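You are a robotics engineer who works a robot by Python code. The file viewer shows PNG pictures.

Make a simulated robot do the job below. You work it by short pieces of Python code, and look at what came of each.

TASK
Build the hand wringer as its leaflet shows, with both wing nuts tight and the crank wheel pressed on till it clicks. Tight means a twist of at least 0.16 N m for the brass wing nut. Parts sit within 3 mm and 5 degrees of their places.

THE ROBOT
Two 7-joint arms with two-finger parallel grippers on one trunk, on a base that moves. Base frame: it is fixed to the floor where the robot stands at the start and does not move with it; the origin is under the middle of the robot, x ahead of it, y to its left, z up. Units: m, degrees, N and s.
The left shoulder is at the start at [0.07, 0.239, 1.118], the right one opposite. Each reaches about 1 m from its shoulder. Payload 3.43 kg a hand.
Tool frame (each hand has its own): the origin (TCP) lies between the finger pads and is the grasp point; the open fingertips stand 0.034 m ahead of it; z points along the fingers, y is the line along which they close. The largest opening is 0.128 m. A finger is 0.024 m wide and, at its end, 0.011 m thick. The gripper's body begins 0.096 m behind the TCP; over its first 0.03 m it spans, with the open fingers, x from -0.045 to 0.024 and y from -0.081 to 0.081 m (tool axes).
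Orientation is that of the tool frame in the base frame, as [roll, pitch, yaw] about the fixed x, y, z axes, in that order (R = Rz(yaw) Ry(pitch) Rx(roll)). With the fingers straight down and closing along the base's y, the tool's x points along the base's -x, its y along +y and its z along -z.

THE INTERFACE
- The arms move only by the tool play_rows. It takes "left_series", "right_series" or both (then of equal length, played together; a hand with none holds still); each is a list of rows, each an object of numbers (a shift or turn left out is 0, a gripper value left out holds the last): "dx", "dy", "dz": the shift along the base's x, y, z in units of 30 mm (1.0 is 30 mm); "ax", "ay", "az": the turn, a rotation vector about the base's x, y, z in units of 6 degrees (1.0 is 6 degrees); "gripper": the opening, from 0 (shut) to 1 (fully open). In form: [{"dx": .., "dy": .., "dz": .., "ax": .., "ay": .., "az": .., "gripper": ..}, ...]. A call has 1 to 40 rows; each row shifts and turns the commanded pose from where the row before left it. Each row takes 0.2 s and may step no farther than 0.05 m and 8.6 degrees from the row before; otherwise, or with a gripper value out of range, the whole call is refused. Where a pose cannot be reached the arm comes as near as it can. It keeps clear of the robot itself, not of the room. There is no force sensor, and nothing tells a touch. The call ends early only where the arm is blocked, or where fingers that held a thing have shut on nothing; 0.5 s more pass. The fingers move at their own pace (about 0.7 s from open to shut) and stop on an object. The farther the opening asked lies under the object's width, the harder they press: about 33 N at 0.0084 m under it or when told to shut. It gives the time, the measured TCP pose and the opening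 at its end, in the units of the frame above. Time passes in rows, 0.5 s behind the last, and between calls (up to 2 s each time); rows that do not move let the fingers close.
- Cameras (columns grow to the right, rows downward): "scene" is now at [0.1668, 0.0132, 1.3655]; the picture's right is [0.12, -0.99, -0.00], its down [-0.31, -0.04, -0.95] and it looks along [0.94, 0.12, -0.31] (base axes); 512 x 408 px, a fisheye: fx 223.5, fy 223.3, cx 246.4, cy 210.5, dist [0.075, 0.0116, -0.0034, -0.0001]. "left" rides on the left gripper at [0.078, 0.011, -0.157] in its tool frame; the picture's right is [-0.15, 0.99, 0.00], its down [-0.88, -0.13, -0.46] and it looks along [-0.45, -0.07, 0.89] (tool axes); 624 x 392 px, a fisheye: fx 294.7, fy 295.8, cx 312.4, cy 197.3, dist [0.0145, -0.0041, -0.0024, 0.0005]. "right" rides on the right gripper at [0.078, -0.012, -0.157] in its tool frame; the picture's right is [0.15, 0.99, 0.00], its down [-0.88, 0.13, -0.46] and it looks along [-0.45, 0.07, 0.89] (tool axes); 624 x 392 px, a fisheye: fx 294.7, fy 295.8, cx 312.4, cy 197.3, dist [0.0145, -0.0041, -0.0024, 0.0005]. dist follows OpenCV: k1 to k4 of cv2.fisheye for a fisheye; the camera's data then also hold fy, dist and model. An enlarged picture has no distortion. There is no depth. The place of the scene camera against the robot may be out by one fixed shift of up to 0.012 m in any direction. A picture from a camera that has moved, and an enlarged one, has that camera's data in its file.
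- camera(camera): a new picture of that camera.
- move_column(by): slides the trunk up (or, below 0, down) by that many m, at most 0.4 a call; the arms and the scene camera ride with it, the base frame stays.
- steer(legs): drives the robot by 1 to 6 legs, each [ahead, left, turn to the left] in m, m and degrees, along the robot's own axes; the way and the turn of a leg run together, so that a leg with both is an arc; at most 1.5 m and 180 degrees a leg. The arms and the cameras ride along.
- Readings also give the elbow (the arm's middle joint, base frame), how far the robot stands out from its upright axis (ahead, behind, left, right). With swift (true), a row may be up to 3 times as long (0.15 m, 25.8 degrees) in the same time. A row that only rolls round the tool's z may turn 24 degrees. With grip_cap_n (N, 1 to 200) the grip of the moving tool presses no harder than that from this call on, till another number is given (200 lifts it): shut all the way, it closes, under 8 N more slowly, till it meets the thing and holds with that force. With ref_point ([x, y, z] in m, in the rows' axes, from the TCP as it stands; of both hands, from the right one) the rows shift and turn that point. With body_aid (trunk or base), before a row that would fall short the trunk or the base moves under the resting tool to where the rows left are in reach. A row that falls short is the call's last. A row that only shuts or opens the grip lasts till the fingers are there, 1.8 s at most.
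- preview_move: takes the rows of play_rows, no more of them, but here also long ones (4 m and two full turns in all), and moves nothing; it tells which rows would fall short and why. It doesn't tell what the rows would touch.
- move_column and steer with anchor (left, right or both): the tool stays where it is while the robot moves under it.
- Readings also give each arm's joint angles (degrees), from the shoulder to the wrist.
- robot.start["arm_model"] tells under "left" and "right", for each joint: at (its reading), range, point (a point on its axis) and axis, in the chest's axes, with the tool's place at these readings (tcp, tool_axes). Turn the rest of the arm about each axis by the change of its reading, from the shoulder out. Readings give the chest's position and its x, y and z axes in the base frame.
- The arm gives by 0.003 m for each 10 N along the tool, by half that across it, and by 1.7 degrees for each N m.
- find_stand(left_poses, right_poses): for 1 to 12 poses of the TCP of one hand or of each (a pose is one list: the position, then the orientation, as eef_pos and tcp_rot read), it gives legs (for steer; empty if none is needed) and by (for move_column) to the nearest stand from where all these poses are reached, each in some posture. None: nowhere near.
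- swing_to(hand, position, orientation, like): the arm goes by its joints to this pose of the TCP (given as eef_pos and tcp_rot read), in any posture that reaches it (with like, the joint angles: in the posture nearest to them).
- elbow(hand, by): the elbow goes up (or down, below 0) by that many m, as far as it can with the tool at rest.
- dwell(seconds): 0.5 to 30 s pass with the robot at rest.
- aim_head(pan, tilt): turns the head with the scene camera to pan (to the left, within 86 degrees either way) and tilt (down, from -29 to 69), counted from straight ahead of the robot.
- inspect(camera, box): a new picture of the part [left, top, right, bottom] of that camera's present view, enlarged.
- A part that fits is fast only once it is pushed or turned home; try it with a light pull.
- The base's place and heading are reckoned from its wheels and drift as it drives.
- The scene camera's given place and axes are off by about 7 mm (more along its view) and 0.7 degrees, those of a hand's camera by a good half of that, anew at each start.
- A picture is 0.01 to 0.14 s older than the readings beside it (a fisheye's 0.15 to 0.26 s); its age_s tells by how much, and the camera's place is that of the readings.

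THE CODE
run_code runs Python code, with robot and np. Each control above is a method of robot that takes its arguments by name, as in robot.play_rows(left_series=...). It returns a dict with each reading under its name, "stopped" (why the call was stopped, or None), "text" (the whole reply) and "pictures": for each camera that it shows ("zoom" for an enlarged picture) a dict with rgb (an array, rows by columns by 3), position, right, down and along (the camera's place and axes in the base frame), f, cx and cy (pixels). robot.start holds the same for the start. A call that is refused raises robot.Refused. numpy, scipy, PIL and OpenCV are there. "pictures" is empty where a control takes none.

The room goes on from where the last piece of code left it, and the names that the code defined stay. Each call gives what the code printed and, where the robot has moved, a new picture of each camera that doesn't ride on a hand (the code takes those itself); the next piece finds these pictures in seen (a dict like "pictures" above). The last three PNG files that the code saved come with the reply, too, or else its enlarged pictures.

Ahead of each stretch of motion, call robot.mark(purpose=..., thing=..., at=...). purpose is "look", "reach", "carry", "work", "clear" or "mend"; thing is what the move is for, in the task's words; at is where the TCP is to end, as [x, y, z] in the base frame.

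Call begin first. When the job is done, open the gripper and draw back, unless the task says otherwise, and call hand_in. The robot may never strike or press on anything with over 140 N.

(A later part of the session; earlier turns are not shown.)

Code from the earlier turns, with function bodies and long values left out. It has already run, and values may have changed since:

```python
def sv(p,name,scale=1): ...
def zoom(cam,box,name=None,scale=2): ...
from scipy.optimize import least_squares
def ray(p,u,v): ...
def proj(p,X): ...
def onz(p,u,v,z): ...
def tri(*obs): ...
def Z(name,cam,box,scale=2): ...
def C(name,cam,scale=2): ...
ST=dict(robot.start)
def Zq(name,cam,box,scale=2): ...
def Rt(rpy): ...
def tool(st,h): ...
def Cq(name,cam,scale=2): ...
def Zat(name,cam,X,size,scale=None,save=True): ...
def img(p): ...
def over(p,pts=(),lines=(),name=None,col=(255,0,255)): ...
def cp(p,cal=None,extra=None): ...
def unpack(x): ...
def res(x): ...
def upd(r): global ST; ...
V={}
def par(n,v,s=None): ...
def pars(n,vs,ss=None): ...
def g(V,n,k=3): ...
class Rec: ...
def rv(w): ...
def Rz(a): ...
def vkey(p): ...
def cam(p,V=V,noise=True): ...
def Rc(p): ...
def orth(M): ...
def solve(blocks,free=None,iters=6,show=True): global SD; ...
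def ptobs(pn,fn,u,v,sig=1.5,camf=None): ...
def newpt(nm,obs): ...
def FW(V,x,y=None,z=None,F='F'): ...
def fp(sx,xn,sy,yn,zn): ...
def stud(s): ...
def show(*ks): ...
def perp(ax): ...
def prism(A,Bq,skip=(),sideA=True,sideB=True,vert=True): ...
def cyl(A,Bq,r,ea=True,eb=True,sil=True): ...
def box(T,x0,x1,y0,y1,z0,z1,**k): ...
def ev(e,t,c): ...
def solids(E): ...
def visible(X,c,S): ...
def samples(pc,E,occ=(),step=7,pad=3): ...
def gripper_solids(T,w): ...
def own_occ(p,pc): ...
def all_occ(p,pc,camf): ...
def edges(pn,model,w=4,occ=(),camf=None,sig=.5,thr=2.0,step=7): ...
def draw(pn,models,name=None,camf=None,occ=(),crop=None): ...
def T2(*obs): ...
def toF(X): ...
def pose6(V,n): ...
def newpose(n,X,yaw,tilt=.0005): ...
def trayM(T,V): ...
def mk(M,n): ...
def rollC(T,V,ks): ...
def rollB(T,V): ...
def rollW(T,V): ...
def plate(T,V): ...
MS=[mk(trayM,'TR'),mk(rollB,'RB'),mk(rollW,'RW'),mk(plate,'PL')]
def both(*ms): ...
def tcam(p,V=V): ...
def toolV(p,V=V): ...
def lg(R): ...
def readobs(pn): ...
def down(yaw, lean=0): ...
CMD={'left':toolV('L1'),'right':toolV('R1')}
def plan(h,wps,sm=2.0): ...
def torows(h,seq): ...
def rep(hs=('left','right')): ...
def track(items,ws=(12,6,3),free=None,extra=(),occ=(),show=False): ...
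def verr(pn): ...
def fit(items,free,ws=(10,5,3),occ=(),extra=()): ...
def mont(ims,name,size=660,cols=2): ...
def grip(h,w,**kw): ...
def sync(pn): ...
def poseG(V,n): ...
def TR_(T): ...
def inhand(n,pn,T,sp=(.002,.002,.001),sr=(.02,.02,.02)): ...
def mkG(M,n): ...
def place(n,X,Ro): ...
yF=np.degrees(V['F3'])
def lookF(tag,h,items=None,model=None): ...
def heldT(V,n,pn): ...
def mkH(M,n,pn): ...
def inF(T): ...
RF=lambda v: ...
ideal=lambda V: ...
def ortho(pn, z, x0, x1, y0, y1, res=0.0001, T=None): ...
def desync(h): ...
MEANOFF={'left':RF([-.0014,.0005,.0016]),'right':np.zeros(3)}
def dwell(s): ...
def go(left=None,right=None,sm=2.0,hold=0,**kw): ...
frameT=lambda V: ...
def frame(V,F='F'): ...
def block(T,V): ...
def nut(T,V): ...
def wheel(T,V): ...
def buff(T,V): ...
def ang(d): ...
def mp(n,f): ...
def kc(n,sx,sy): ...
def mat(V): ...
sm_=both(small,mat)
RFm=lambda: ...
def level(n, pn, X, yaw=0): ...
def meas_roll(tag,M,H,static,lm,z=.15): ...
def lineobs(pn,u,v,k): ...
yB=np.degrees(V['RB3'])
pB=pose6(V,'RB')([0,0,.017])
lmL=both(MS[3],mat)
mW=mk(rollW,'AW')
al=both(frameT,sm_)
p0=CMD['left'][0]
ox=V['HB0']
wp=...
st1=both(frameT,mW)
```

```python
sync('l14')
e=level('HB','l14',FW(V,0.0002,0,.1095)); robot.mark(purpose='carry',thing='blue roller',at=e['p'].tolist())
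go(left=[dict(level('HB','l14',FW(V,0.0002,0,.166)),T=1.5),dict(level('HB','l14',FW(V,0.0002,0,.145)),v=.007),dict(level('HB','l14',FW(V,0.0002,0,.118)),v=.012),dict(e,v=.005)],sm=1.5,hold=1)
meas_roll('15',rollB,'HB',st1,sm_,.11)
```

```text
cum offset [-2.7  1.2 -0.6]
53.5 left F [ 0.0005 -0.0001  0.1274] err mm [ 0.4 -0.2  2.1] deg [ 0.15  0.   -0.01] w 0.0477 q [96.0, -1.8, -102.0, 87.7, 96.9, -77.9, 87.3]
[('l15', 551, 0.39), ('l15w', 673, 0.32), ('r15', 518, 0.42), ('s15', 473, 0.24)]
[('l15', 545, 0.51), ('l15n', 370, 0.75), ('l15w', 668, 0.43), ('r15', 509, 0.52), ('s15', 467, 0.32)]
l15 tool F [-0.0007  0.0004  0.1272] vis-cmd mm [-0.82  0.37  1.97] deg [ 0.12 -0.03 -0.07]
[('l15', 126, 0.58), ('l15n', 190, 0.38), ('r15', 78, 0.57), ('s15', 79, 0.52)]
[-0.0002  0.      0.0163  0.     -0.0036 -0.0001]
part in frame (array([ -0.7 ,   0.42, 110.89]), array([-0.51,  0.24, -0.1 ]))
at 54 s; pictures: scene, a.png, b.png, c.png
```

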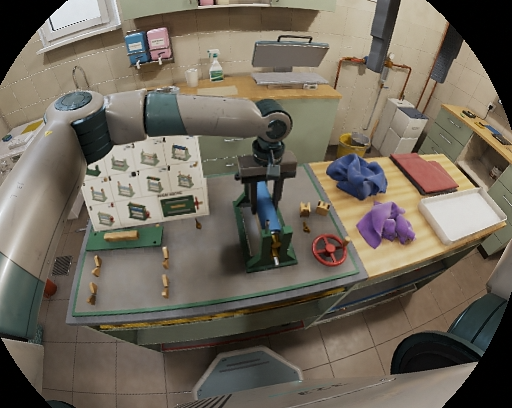

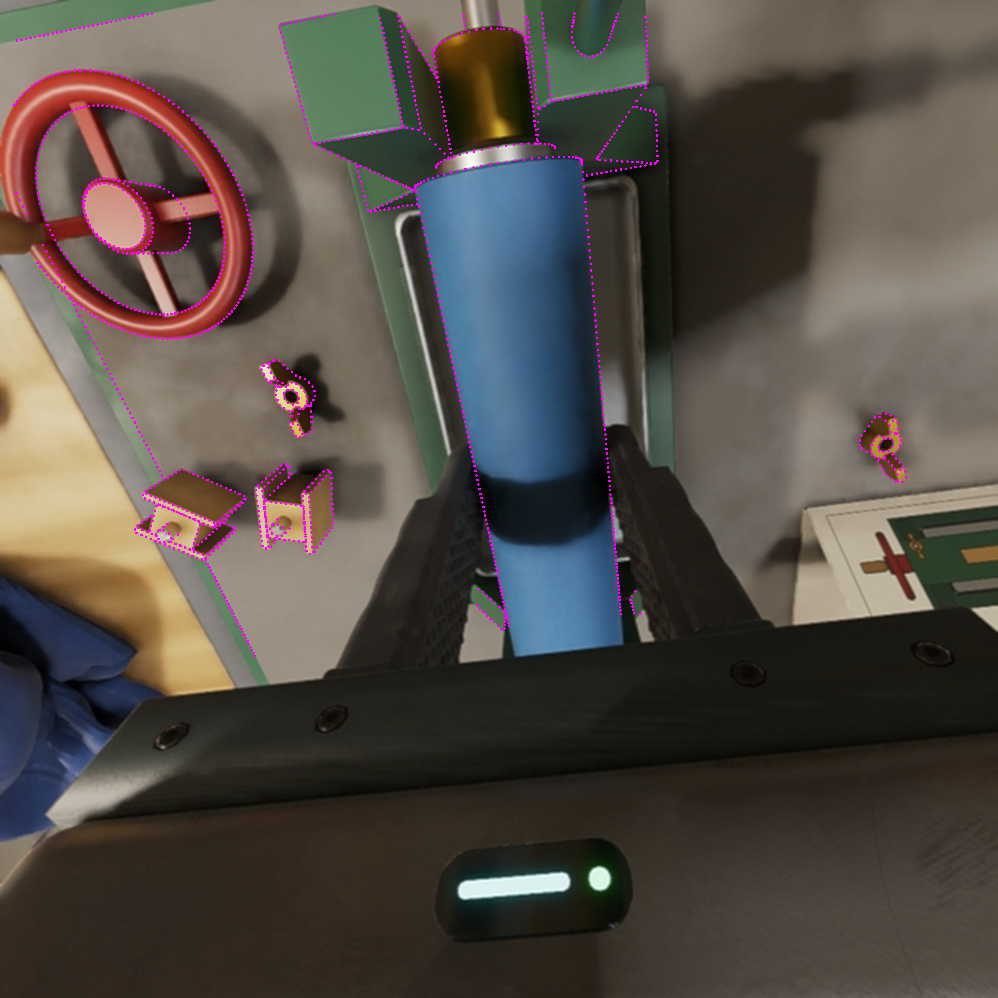

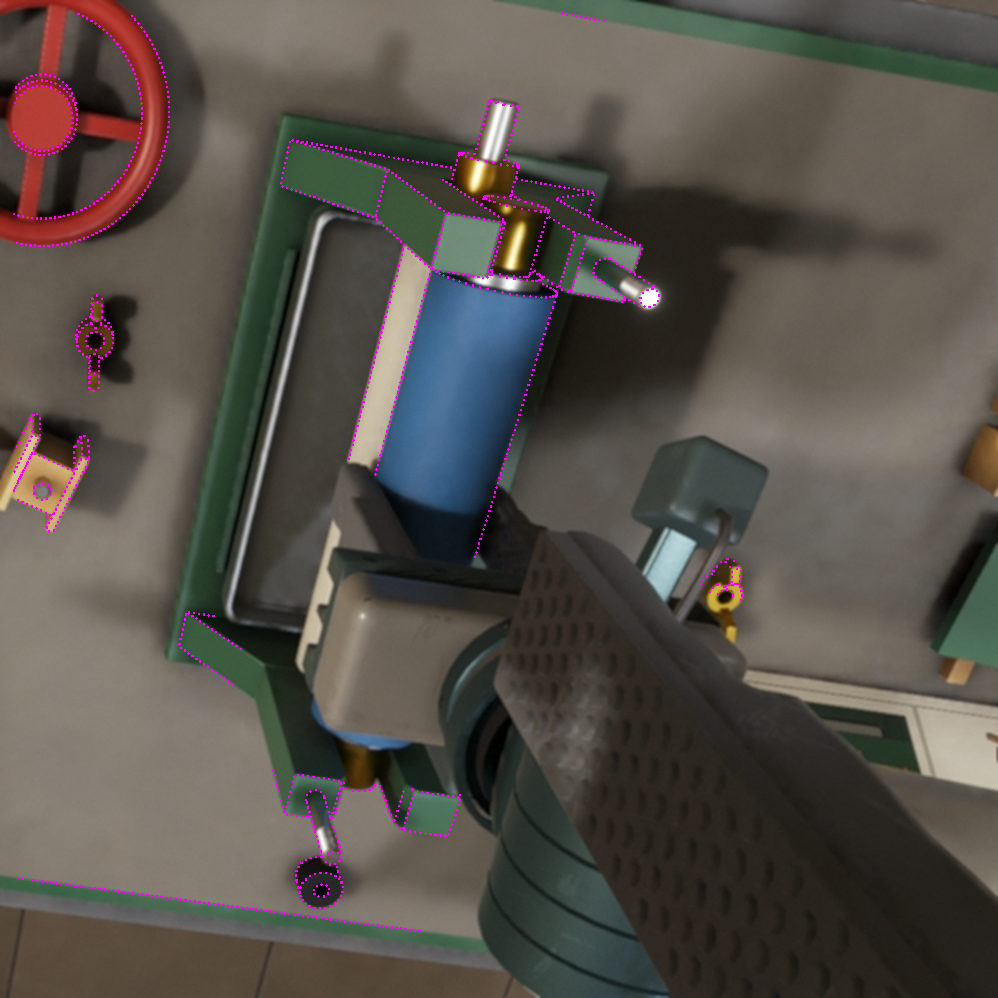

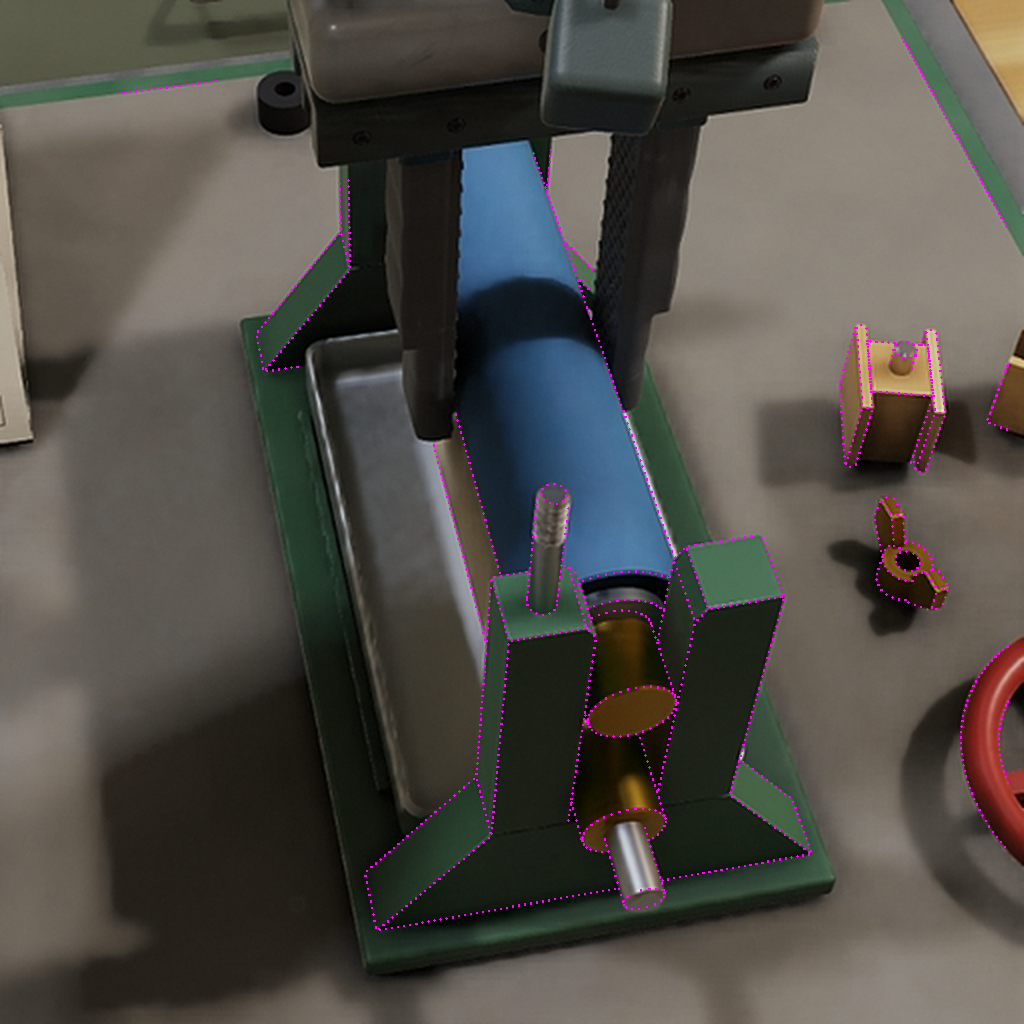

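```python
AM=robot.start['arm_model']
def FK(h,q,st=None,pts=False):
    st=st or ST; m=AM[h]; R=np.eye(3); t=np.zeros(3); J=[]
    for i in range(7):
        a=np.array(m['axis'][i]); a=a/np.linalg.norm(a); p=np.array(m['point'][i]); J.append(R@p+t); Ri=rv(a*np.radians(q[i]-m['at'][i]))
        t=t+R@(p-Ri@p); R=R@Ri
    Cm=np.array(st['chest axes']).T; c=np.array(st['chest position'])
    if pts: return np.array(J)@Cm.T+c
    return Cm@(R@m['tcp']+t)+c,orth(Cm@R@np.array(m['tool_axes']))
def IK(h,p,R,q0,st=None):
    lo,hi=np.array(AM[h]['range']).T; q0=np.clip(q0,lo+.01,hi-.01)
    def f(q):
        t,Q=FK(h,q,st); return np.r_[(t-p)*1000,np.degrees(lg(Q@R.T))*3,(q-q0)*.02]
    s=least_squares(f,q0,bounds=(lo,hi)); return s.x,np.linalg.norm(s.fun[:6])
for h in CMD:
    t,R=FK(h,ST[h+'_joint angles']); t2,R2=tool(ST,h); print(t-t2,np.degrees(lg(R@R2.T)))
q=np.array(ST['right_joint angles']); xm=(V['xi']+V['xo'])/2
for nm,p,R in(('K1',g(V,'K1')+[0,0,.016],down(1.1)),('near',FW(V,-xm,0,.178),down(yF-90)),('nearhi',FW(V,-xm,0,.27),down(yF-90)),('K2',g(V,'K2')+[0,0,.016],down(-110.2)),('far',FW(V,xm,0,.178),down(yF-90)),('U2',g(V,'U2')+[0,0,.021],down(yF-90)),('U1',g(V,'U1')+[0,0,.021],down(yF-90))):
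    q,e=IK('right',p,R,q); print(nm,toF(p),q.round(0),round(e,1))
```

```text
[-0.0026 -0.0008  0.0016] [-0.2239  0.4943  0.0774]
[-0.004  -0.0009  0.0016] [-0.0873  0.5866 -0.0671]
K1 [ 0.0397 -0.1535  0.0441] [  92.   48. -111.  106.  -95.   71. -105.] 0.0
near [-0.1151  0.      0.178 ] [ 109.   35. -108.  134.  -84.   75.    6.] 0.0
nearhi [-0.1151  0.      0.27  ] [ 117.   36. -101.  131.  -70.   81.    2.] 0.0
K2 [ 0.0343 -0.2175  0.0441] [  97.   54. -118.  104.  -92.   68.   -2.] 0.0
far [ 0.1151 -0.      0.178 ] [ 103.   27. -107.   89.  -79.   80.  -29.] 0.0
U2 [ 0.2713 -0.1903  0.0248] [  84.   20. -106.   31.  -78.   76.  -78.] 0.1
U1 [0.2582 0.0372 0.0247] [  84.    3. -107.   32.  -79.   76.  -60.] 0.0
at 54 s; pictures: none, as the robot has not moved
```

```python
sync('l15')
pk=FW(V,.03,.27,.26)
robot.mark(purpose='clear',thing='blue roller',at=pk.tolist())
go(left=[dict(p=CMD['left'][0]+RF([.0003,-.0002,-.0008]),T=1),dict(T=.8),dict(w=.066,T=.2),dict(T=.5)],sm=.5)
sync('r15')
y1=np.degrees(V['K13']); p1=g(V,'K1')+[0,0,.016]
wl=[dict(p=FW(V,0,0,.2),v=.025),dict(p=FW(V,.005,.08,.225)),dict(p=pk,R=down(yF-5),w=.044)]
wr=[dict(T=2),dict(p=p1+[0,0,.085],R=down(y1),w=.04),dict(p=p1+[0,0,.03],v=.02)]
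go(left=wl,right=wr,dry=True)
robot.mark(purpose='reach',thing='bearing block',at=p1.tolist())
go(left=wl,right=wr,hold=1)
newpose('AB',FW(V,-.0005,0,.11),yF,tilt=.02); mB=mk(rollB,'AB')
Zat('r16','right',g(V,'K1'),200,save=False);Zat('r16w','right',g(V,'K1')+RF([-.03,.02,0]),392,save=False);Zat('l16','left',FW(V,0,0,.1),230,save=False);Zat('s16','scene',FW(V,-.02,0,.1),125,save=False)
st1=both(frameT,mW); al=both(st1,sm_)
track([('r16w',al),('l16',al),('s16',al)],ws=(8,4),occ=mB(V),extra=[readobs('r16'),readobs('l16')])
E16=track([('r16',al),('r16w',al),('l16',al),('s16',al)],ws=(4,2.5),occ=mB(V),extra=[readobs('r16'),readobs('l16')]); verr('r16');verr('l16')
fit([('l16',mB),('s16',mB)],['AB'],occ=st1(V),ws=(6,3,2.5)); print(inF(pose6(V,'AB')))
draw('r16',[al],'a.png');draw('l16',[al,mB],'b.png')
```

```text
cum offset [-3.5  1.6  1.3]
54.4 left F [-0.0006 -0.0003  0.1263] err mm [-0.1 -0.5 -0.1] deg [-0.37  0.13  0.06] w 0.0665 q [95.7, -1.5, -101.9, 87.8, 96.7, -77.6, 87.2]
cum offset [ 1.1  0.3 -0.3]
18 rows: every row is in reach
59.1 left F [0.03   0.2687 0.2587] err mm [-0.  -1.3 -1.3] deg [-0.08  0.21  0.21] w 0.0447 q [106.6, 32.3, -96.7, 105.0, 104.1, -88.5, 65.9]
59.1 right F [ 0.0389 -0.1542  0.0759] err mm [-0.8 -0.7  1.8] deg [-0.11 -0.38 -0.13] w 0.0407 q [101.1, 48.0, -118.5, 107.7, -89.5, 68.4, -104.8]
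[('r16w', 417, 0.32), ('l16', 360, 0.39), ('s16', 574, 0.24)]
[('r16', 410, 0.5), ('r16w', 416, 0.48), ('l16', 359, 0.46), ('s16', 569, 0.31)]
r16 tool F [ 0.0394 -0.153   0.074 ] vis-cmd mm [-0.38  0.52 -0.08] deg [-0.12 -0.29 -0.13]
l16 tool F [0.0299 0.2689 0.2587] vis-cmd mm [-0.09 -1.06 -1.28] deg [-0.13  0.2  -0.01]
[('l16', 68, 0.68), ('s16', 104, 0.25)]
(array([ -0.08,  -0.58, 109.25]), array([-0.  ,  0.08, -0.14]))
at 59 s; pictures: scene, a.png, b.png
```

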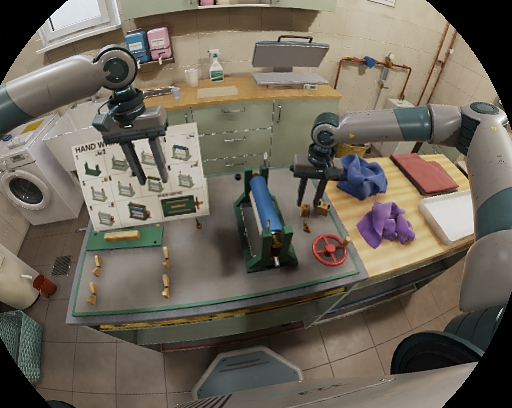

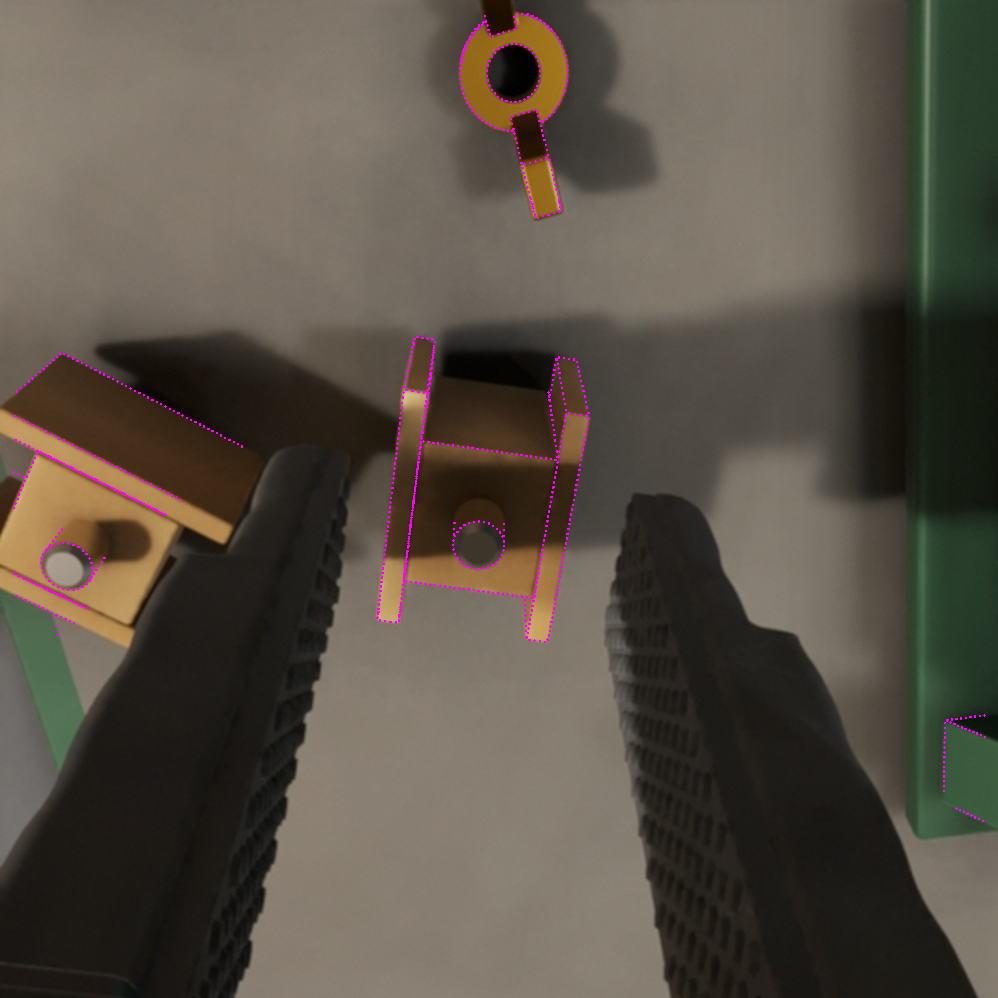

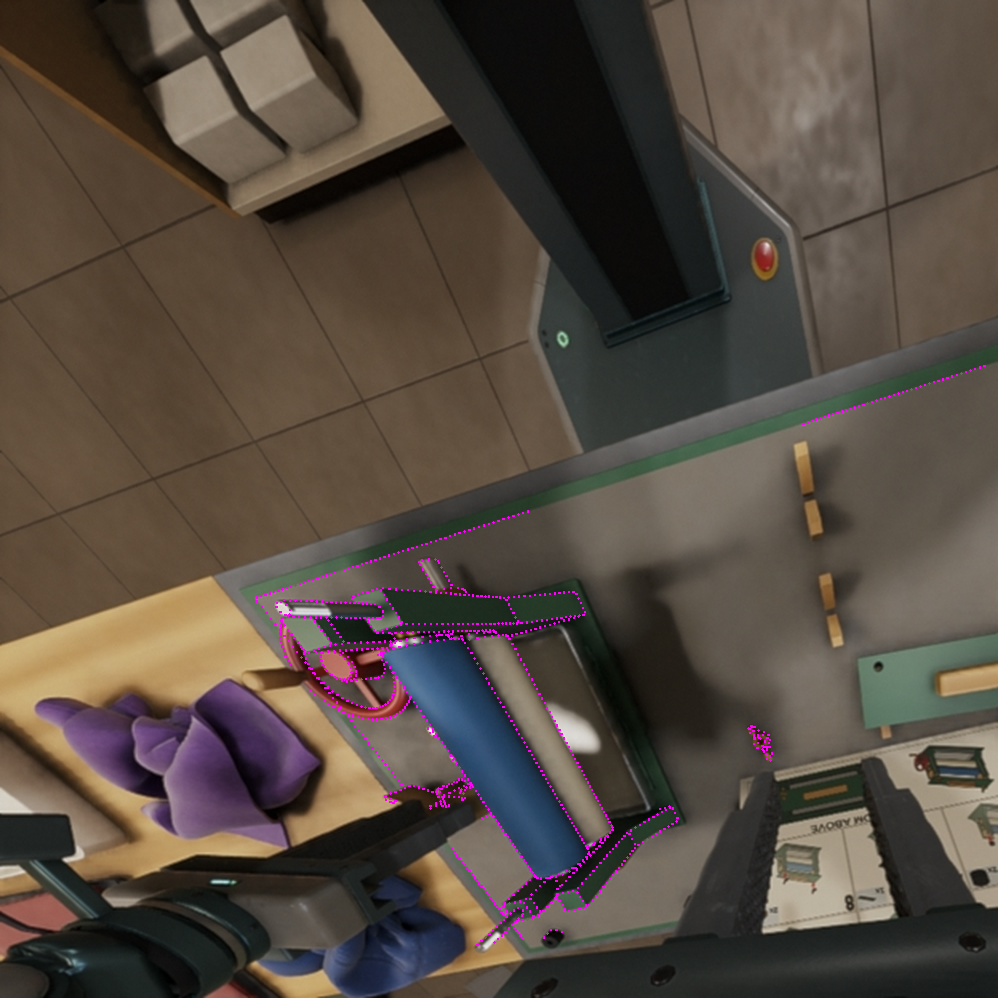

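```python
sync('r16')
robot.mark(purpose='reach',thing='bearing block',at=p1.tolist())
go(right=[dict(p=p1,R=down(y1),v=.012)],sm=1.5)
grip('right',0,grip_cap_n=20)
LM={n:mk(M,n) for n,M in(('K1',block),('K2',block),('N1',nut),('N2',nut),('WH',wheel),('U1',buff),('U2',buff))}; LM['mat']=mat
ASM={'frame':frameT,'W':mW,'B':mB}
def world(V): return sum([m(V) for m in list(LM.values())+list(ASM.values())],[])
def after_grip(tag,h,n,M,H,size=130,sr=(.01,.01,.02)):
    m=LM.pop(n); a=h[0]+tag
    Zat(a,h,g(V,n),size,save=False);Zat(a+'w',h,CMD[h][0]+CMD[h][1]@[.03,0,.03],392,save=False)
    track([(a+'w',world)],ws=(8,4,2.5),occ=m(V),extra=[readobs(a)]); verr(a)
    inhand(H,a,pose6(V,n),sp=(.002,.002,.0003),sr=sr); fit([(a,mkG(M,H),dict(camf=tcam))],[H],ws=(10,5,3)); o,R=TR_(poseG(V,H)); print(o,R)
    draw(a,[mkG(M,H)],'g.png',camf=tcam); sync(a)
after_grip('17','right','K1',block,'HK1')
assert .026<ST['right_gripper_width']<.031
Rq=Rz(V['F3']-np.pi/2)
p0=CMD['right'][0]
wr=[dict(p=p0+[0,0,.06],v=.03),dict(place('HK1',FW(V,-xm+.01,-.075,.222),Rz(np.radians(8))@Rq)),dict(place('HK1',FW(V,-xm,-.03,.218),Rq),v=.03),dict(place('HK1',FW(V,-xm,0,.21),Rq),v=.018),dict(place('HK1',FW(V,-xm,0,.198),Rq),v=.01)]
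go(right=wr,dry=True)
```

```text
cum offset [ 0.7  0.8 -0.4]
60.3 right F [ 0.0387 -0.1529  0.0464] err mm [-1.   0.6  2.3] deg [ 0.06  0.19 -0.13] w 0.0407 q [98.0, 47.3, -118.9, 106.2, -91.2, 66.4, -104.9]
61.0 right F [ 0.0389 -0.1533  0.0462] err mm [-0.9  0.3  2.1] deg [0.08 0.29 0.17] w 0.0283 q [97.9, 47.3, -118.8, 106.0, -91.0, 66.4, -105.5]
[('r17w', 389, 0.45)]
r17 tool F [ 0.0389 -0.1532  0.0454] vis-cmd mm [-0.82  0.31  1.29] deg [0.06 0.3  0.06]
[('r17', 355, 1.26)]
[-0.0015 -0.0001  0.0181] [[-1.     -0.0078  0.0056]
 [-0.0078  1.     -0.004 ]
 [-0.0056 -0.0041 -1.    ]]
cum offset [-0.1  1.1  0.9]
17 rows: every row is in reach
at 61 s; pictures: scene, g.png
```

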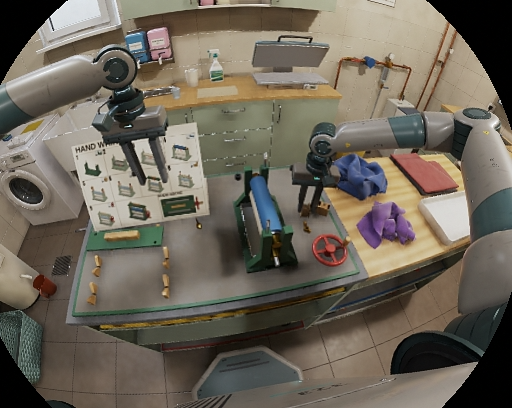

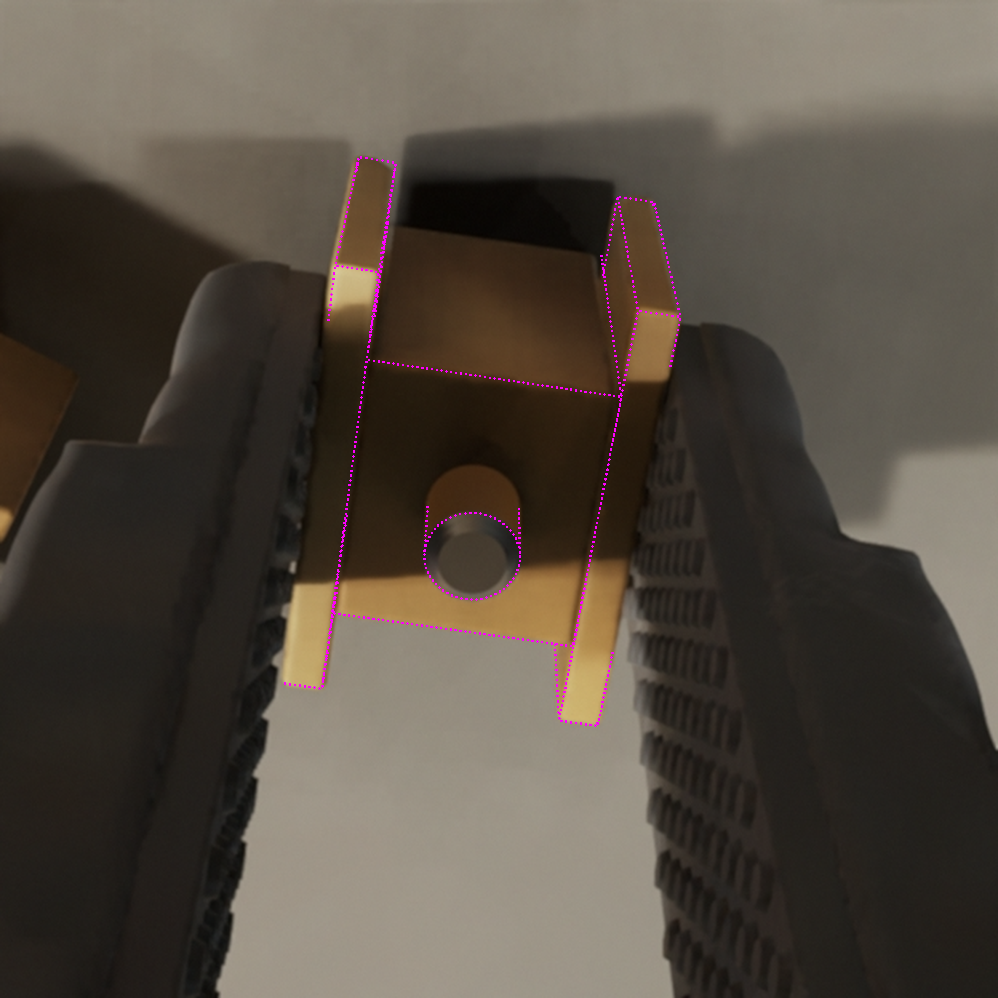

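```python
robot.mark(purpose='carry',thing='bearing block',at=place('HK1',FW(V,-xm,0,.1615),Rq)['p'].tolist())
go(right=wr,hold=2)
def meas(tag,h,M,H,X,refit=True,csize=140,other=True,osize=90,ssize=60):
    o='left' if h=='right' else 'right'; a=h[0]+tag; b=o[0]+tag; s='s'+tag
    Zat(a,h,X,csize,save=False); Zat(a+'w',h,CMD[h][0]+CMD[h][1]@[.03,0,.03],392,save=False)
    Zat(s,'scene',X,ssize,save=False); Zat(s+'w','scene',FW(V,0,-.02,.1),140,save=False)
    names=[a,s]; ex=[readobs(a)]
    if other:
        Zat(b,o,X,osize,save=False); Zat(b+'w',o,FW(V,0,0,.1),170,save=False); names.append(b); ex.append(readobs(b))
    mh=mkH(M,H,a); wide=[(n+'w',world) for n in names]
    track(wide,extra=ex,occ=mh(V),ws=(8,4))
    bl=track(wide+[(n,world) for n in names],extra=ex,occ=mh(V),ws=(4,2.5)); verr(a)
    if refit:
        v0=g(V,H,6); fit([(n,mh) for n in names],[H],ws=(5,3),occ=world(V)); print('in-hand change',((g(V,H,6)-v0)*1000).round(2))
    print('part in frame',inF(heldT(V,H,a)))
    for n,f in zip(names,'abc'): draw(n,[world,mh],f+'.png')
    return bl+ex
E18=meas('18','right',block,'HK1',FW(V,-xm,0,.17))
```

```text
65.1 right F [-0.1144  0.0006  0.2173] err mm [ 0.5 -0.8  1.2] deg [0.07 0.27 0.25] w 0.0282 q [118.2, 34.6, -112.0, 133.3, -75.9, 70.6, 2.1]
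[('r18w', 421, 0.37), ('s18w', 528, 0.22), ('l18w', 898, 0.36)]
[('r18w', 421, 0.48), ('s18w', 527, 0.4), ('l18w', 893, 0.45), ('r18', 477, 0.8), ('s18', 404, 0.48), ('l18', 279, 0.53)]
r18 tool F [-0.1154  0.0009  0.2175] vis-cmd mm [-0.51 -0.54  1.32] deg [0.08 0.16 0.19]
[('r18', 300, 0.93), ('s18', 89, 0.74), ('l18', 104, 1.56)]
in-hand change [ 0.27  0.1  -0.34 -3.58 -7.15  3.2 ]
part in frame (array([-115.52,   -0.25,  199.67]), array([ -0.37,  -0.33, -89.62]))
at 65 s; pictures: scene, a.png, b.png, c.png
```

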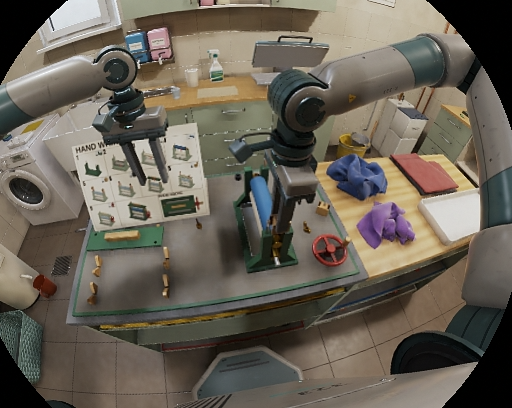

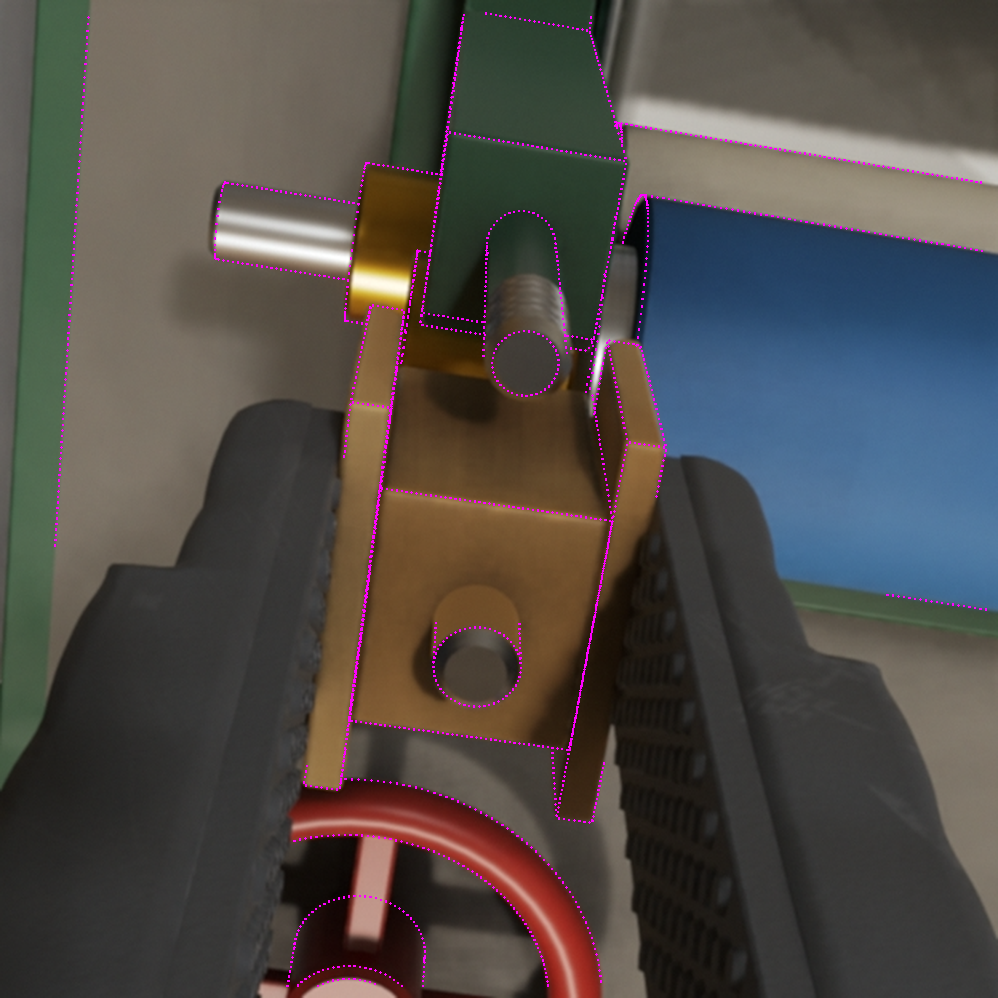

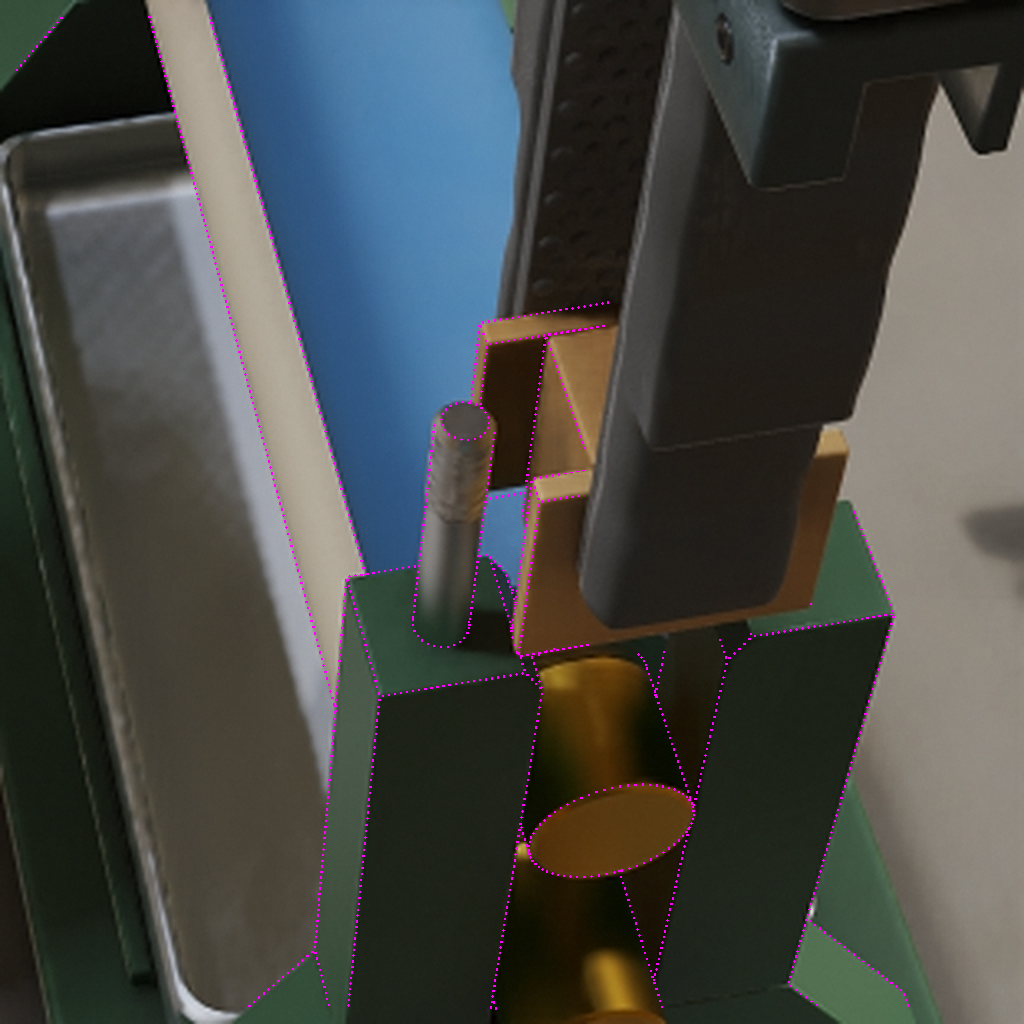

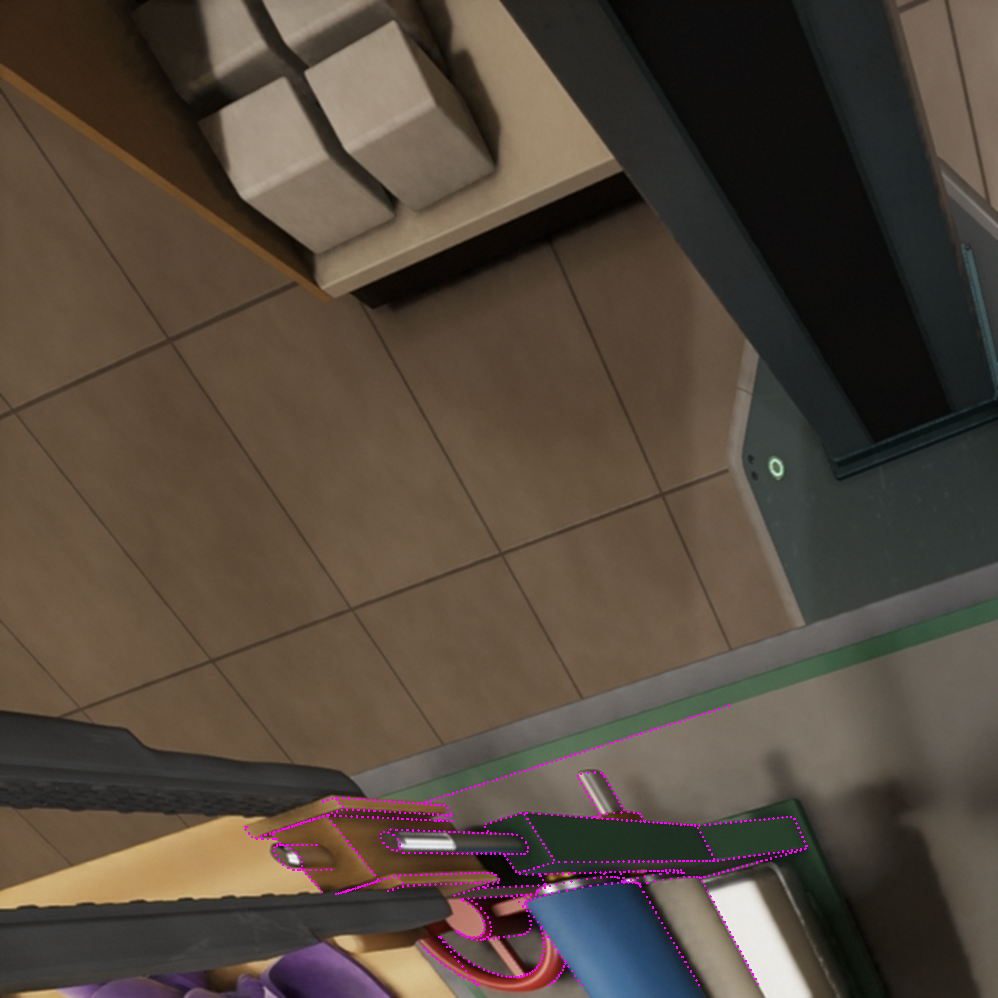

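```python
sync('r18')
e=place('HK1',FW(V,-xm,0,.1610),Rq); robot.mark(purpose='carry',thing='bearing block',at=e['p'].tolist())
go(right=[dict(place('HK1',FW(V,-xm,0,.195),Rq),T=1),dict(place('HK1',FW(V,-xm,0,.182),Rq),v=.004),dict(e,v=.006)],sm=1.5,hold=1)
meas('19','right',block,'HK1',FW(V,-xm,0,.15),other=False);
```

```text
cum offset [-0.6  0.6  2.2]
67.5 right F [-0.1145  0.0015  0.1797] err mm [0.5 0.4 0.9] deg [-0.43 -0.13 -0.07] w 0.0282 q [115.0, 33.7, -115.0, 134.3, -82.1, 68.2, 5.4]
[('r19w', 397, 0.35), ('s19w', 439, 0.23)]
[('r19w', 391, 0.47), ('s19w', 434, 0.34), ('r19', 470, 1.02), ('s19', 391, 0.51)]
r19 tool F [-0.1155  0.0009  0.1796] vis-cmd mm [-0.39 -0.1   0.83] deg [-0.43 -0.1  -0.09]
[('r19', 307, 0.87), ('s19', 56, 0.66)]
in-hand change [ 0.1  -0.09 -0.31 -2.97  4.69  2.61]
part in frame (array([-115.5 ,   -0.13,  162.14]), array([ -0.07,  -0.16, -89.94]))
at 68 s; pictures: scene, a.png, b.png
```

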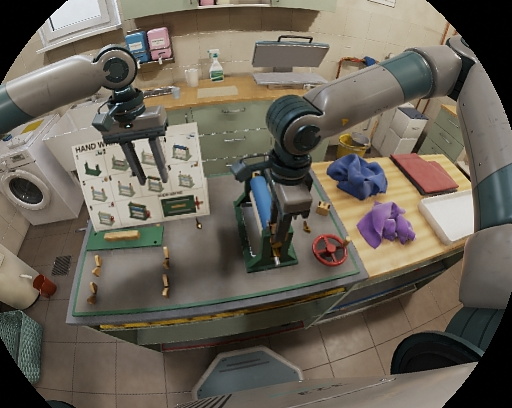

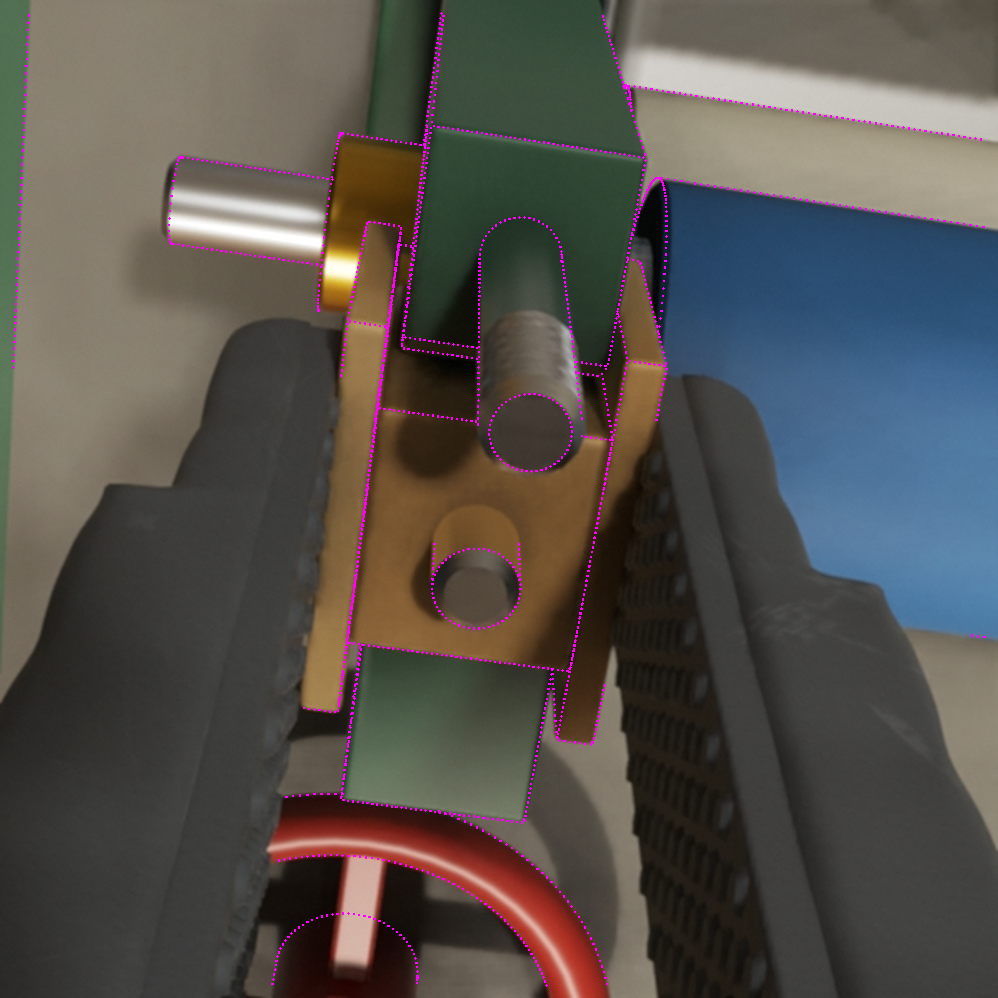

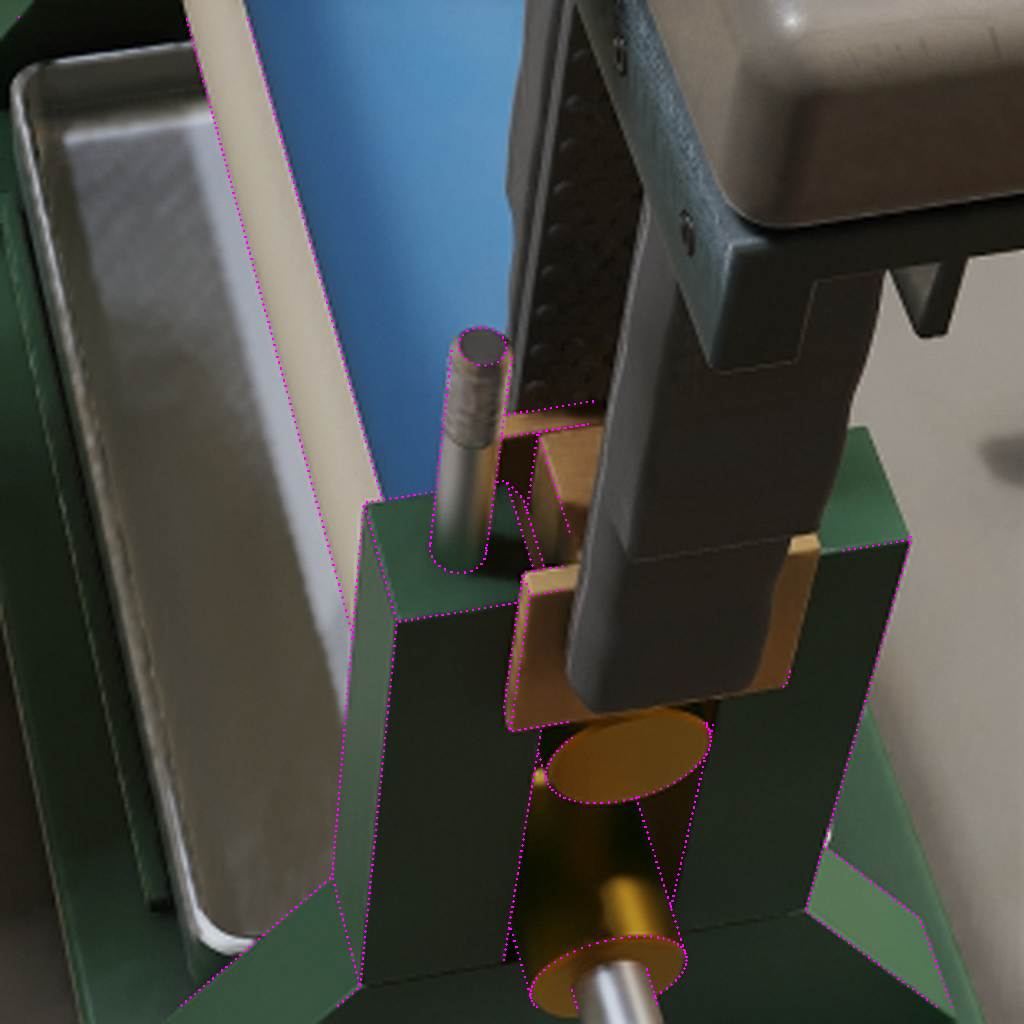

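```python
sync('r19'); MEANOFF['right']=RF([-.0003,.0007,.0012]); desync('right')
p0=CMD['right'][0]
robot.mark(purpose='clear',thing='bearing block',at=(p0+[0,0,.045]).tolist())
grip('right',.046)
y2=np.degrees(V['K23'])-180; p2=g(V,'K2')+[0,0,.016]
wr=[dict(p=p0+[0,0,.045],v=.022),dict(p=p0+RF([.02,-.07,.05])),dict(p=p2+[0,0,.075],R=down(y2)),dict(p=p2+[0,0,.03],v=.02)]
robot.mark(purpose='reach',thing='bearing block',at=p2.tolist())
go(right=wr,hold=1)
def pre_grip(tag,h,n,size=160):
    a=h[0]+tag; Zat(a,h,g(V,n),size,save=False);Zat(a+'w',h,CMD[h][0]+CMD[h][1]@[.03,0,.05],392,save=False)
    track([(a+'w',world)],ws=(8,4),extra=[readobs(a)]); bl=track([(a,world),(a+'w',world)],ws=(4,2.5),extra=[readobs(a)]); verr(a)
    draw(a,[world],'a.png'); draw(a+'w',[world],'b.png'); return bl+[readobs(a)]
def check(tag,n,M,X,yaw,cams=('scene','left'),tilt=.02):
    newpose(n,X,yaw,tilt=tilt); m=mk(M,n); it=[]; ex=[]
    for c in cams:
        a=c[0]+tag+'k'; Zat(a,c,X,60 if c=='scene' else 70,save=False); Zat(a+'w',c,FW(V,0,0,.1),140 if c=='scene' else 170,save=False); it.append(a)
        if c!='scene': ex.append(readobs(a))
    track([(a+'w',world) for a in it],ws=(8,4),occ=m(V),extra=ex); track([(a+s,world) for a in it for s in('','w')],ws=(4,2.5),occ=m(V),extra=ex)
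    fit([(a,m) for a in it],[n],ws=(6,3,2.5),occ=world(V)); print(n,inF(pose6(V,n))); ASM[n]=m
    mont([draw(a,[world]) for a in it],'c.png')
E20=pre_grip('20','right','K2'); check('20','AK1',block,FW(V,-xm,0,.162),yF-90)
```

```text
cum offset [-1.   0.5  3.1]
68.1 right F [-0.1141 -0.0001  0.1794] err mm [ 0.7 -1.3  1.6] deg [0.19 0.08 0.03] w 0.0464 q [114.9, 33.9, -115.0, 134.4, -82.2, 68.1, 5.2]
71.5 right F [ 0.0325 -0.217   0.0744] err mm [-1.7  0.5  0.3] deg [ 0.16 -0.12  0.04] w 0.0464 q [103.5, 54.4, -122.0, 106.6, -88.4, 67.5, -1.7]
[('r20w', 290, 0.32)]
[('r20', 315, 0.48), ('r20w', 282, 0.55)]
r20 tool F [ 0.0317 -0.2174  0.0738] vis-cmd mm [-2.52  0.11 -0.35] deg [ 0.15 -0.1  -0.01]
[('s20kw', 584, 0.22), ('l20kw', 908, 0.37)]
[('s20k', 446, 0.47), ('s20kw', 580, 0.34), ('l20k', 460, 0.53), ('l20kw', 901, 0.47)]
[('s20k', 197, 0.58), ('l20k', 204, 0.51)]
AK1 (array([-115.48,    0.97,  162.01]), array([  0.01,  -1.9 , -89.98]))
at 72 s; pictures: scene, a.png, b.png, c.png
```

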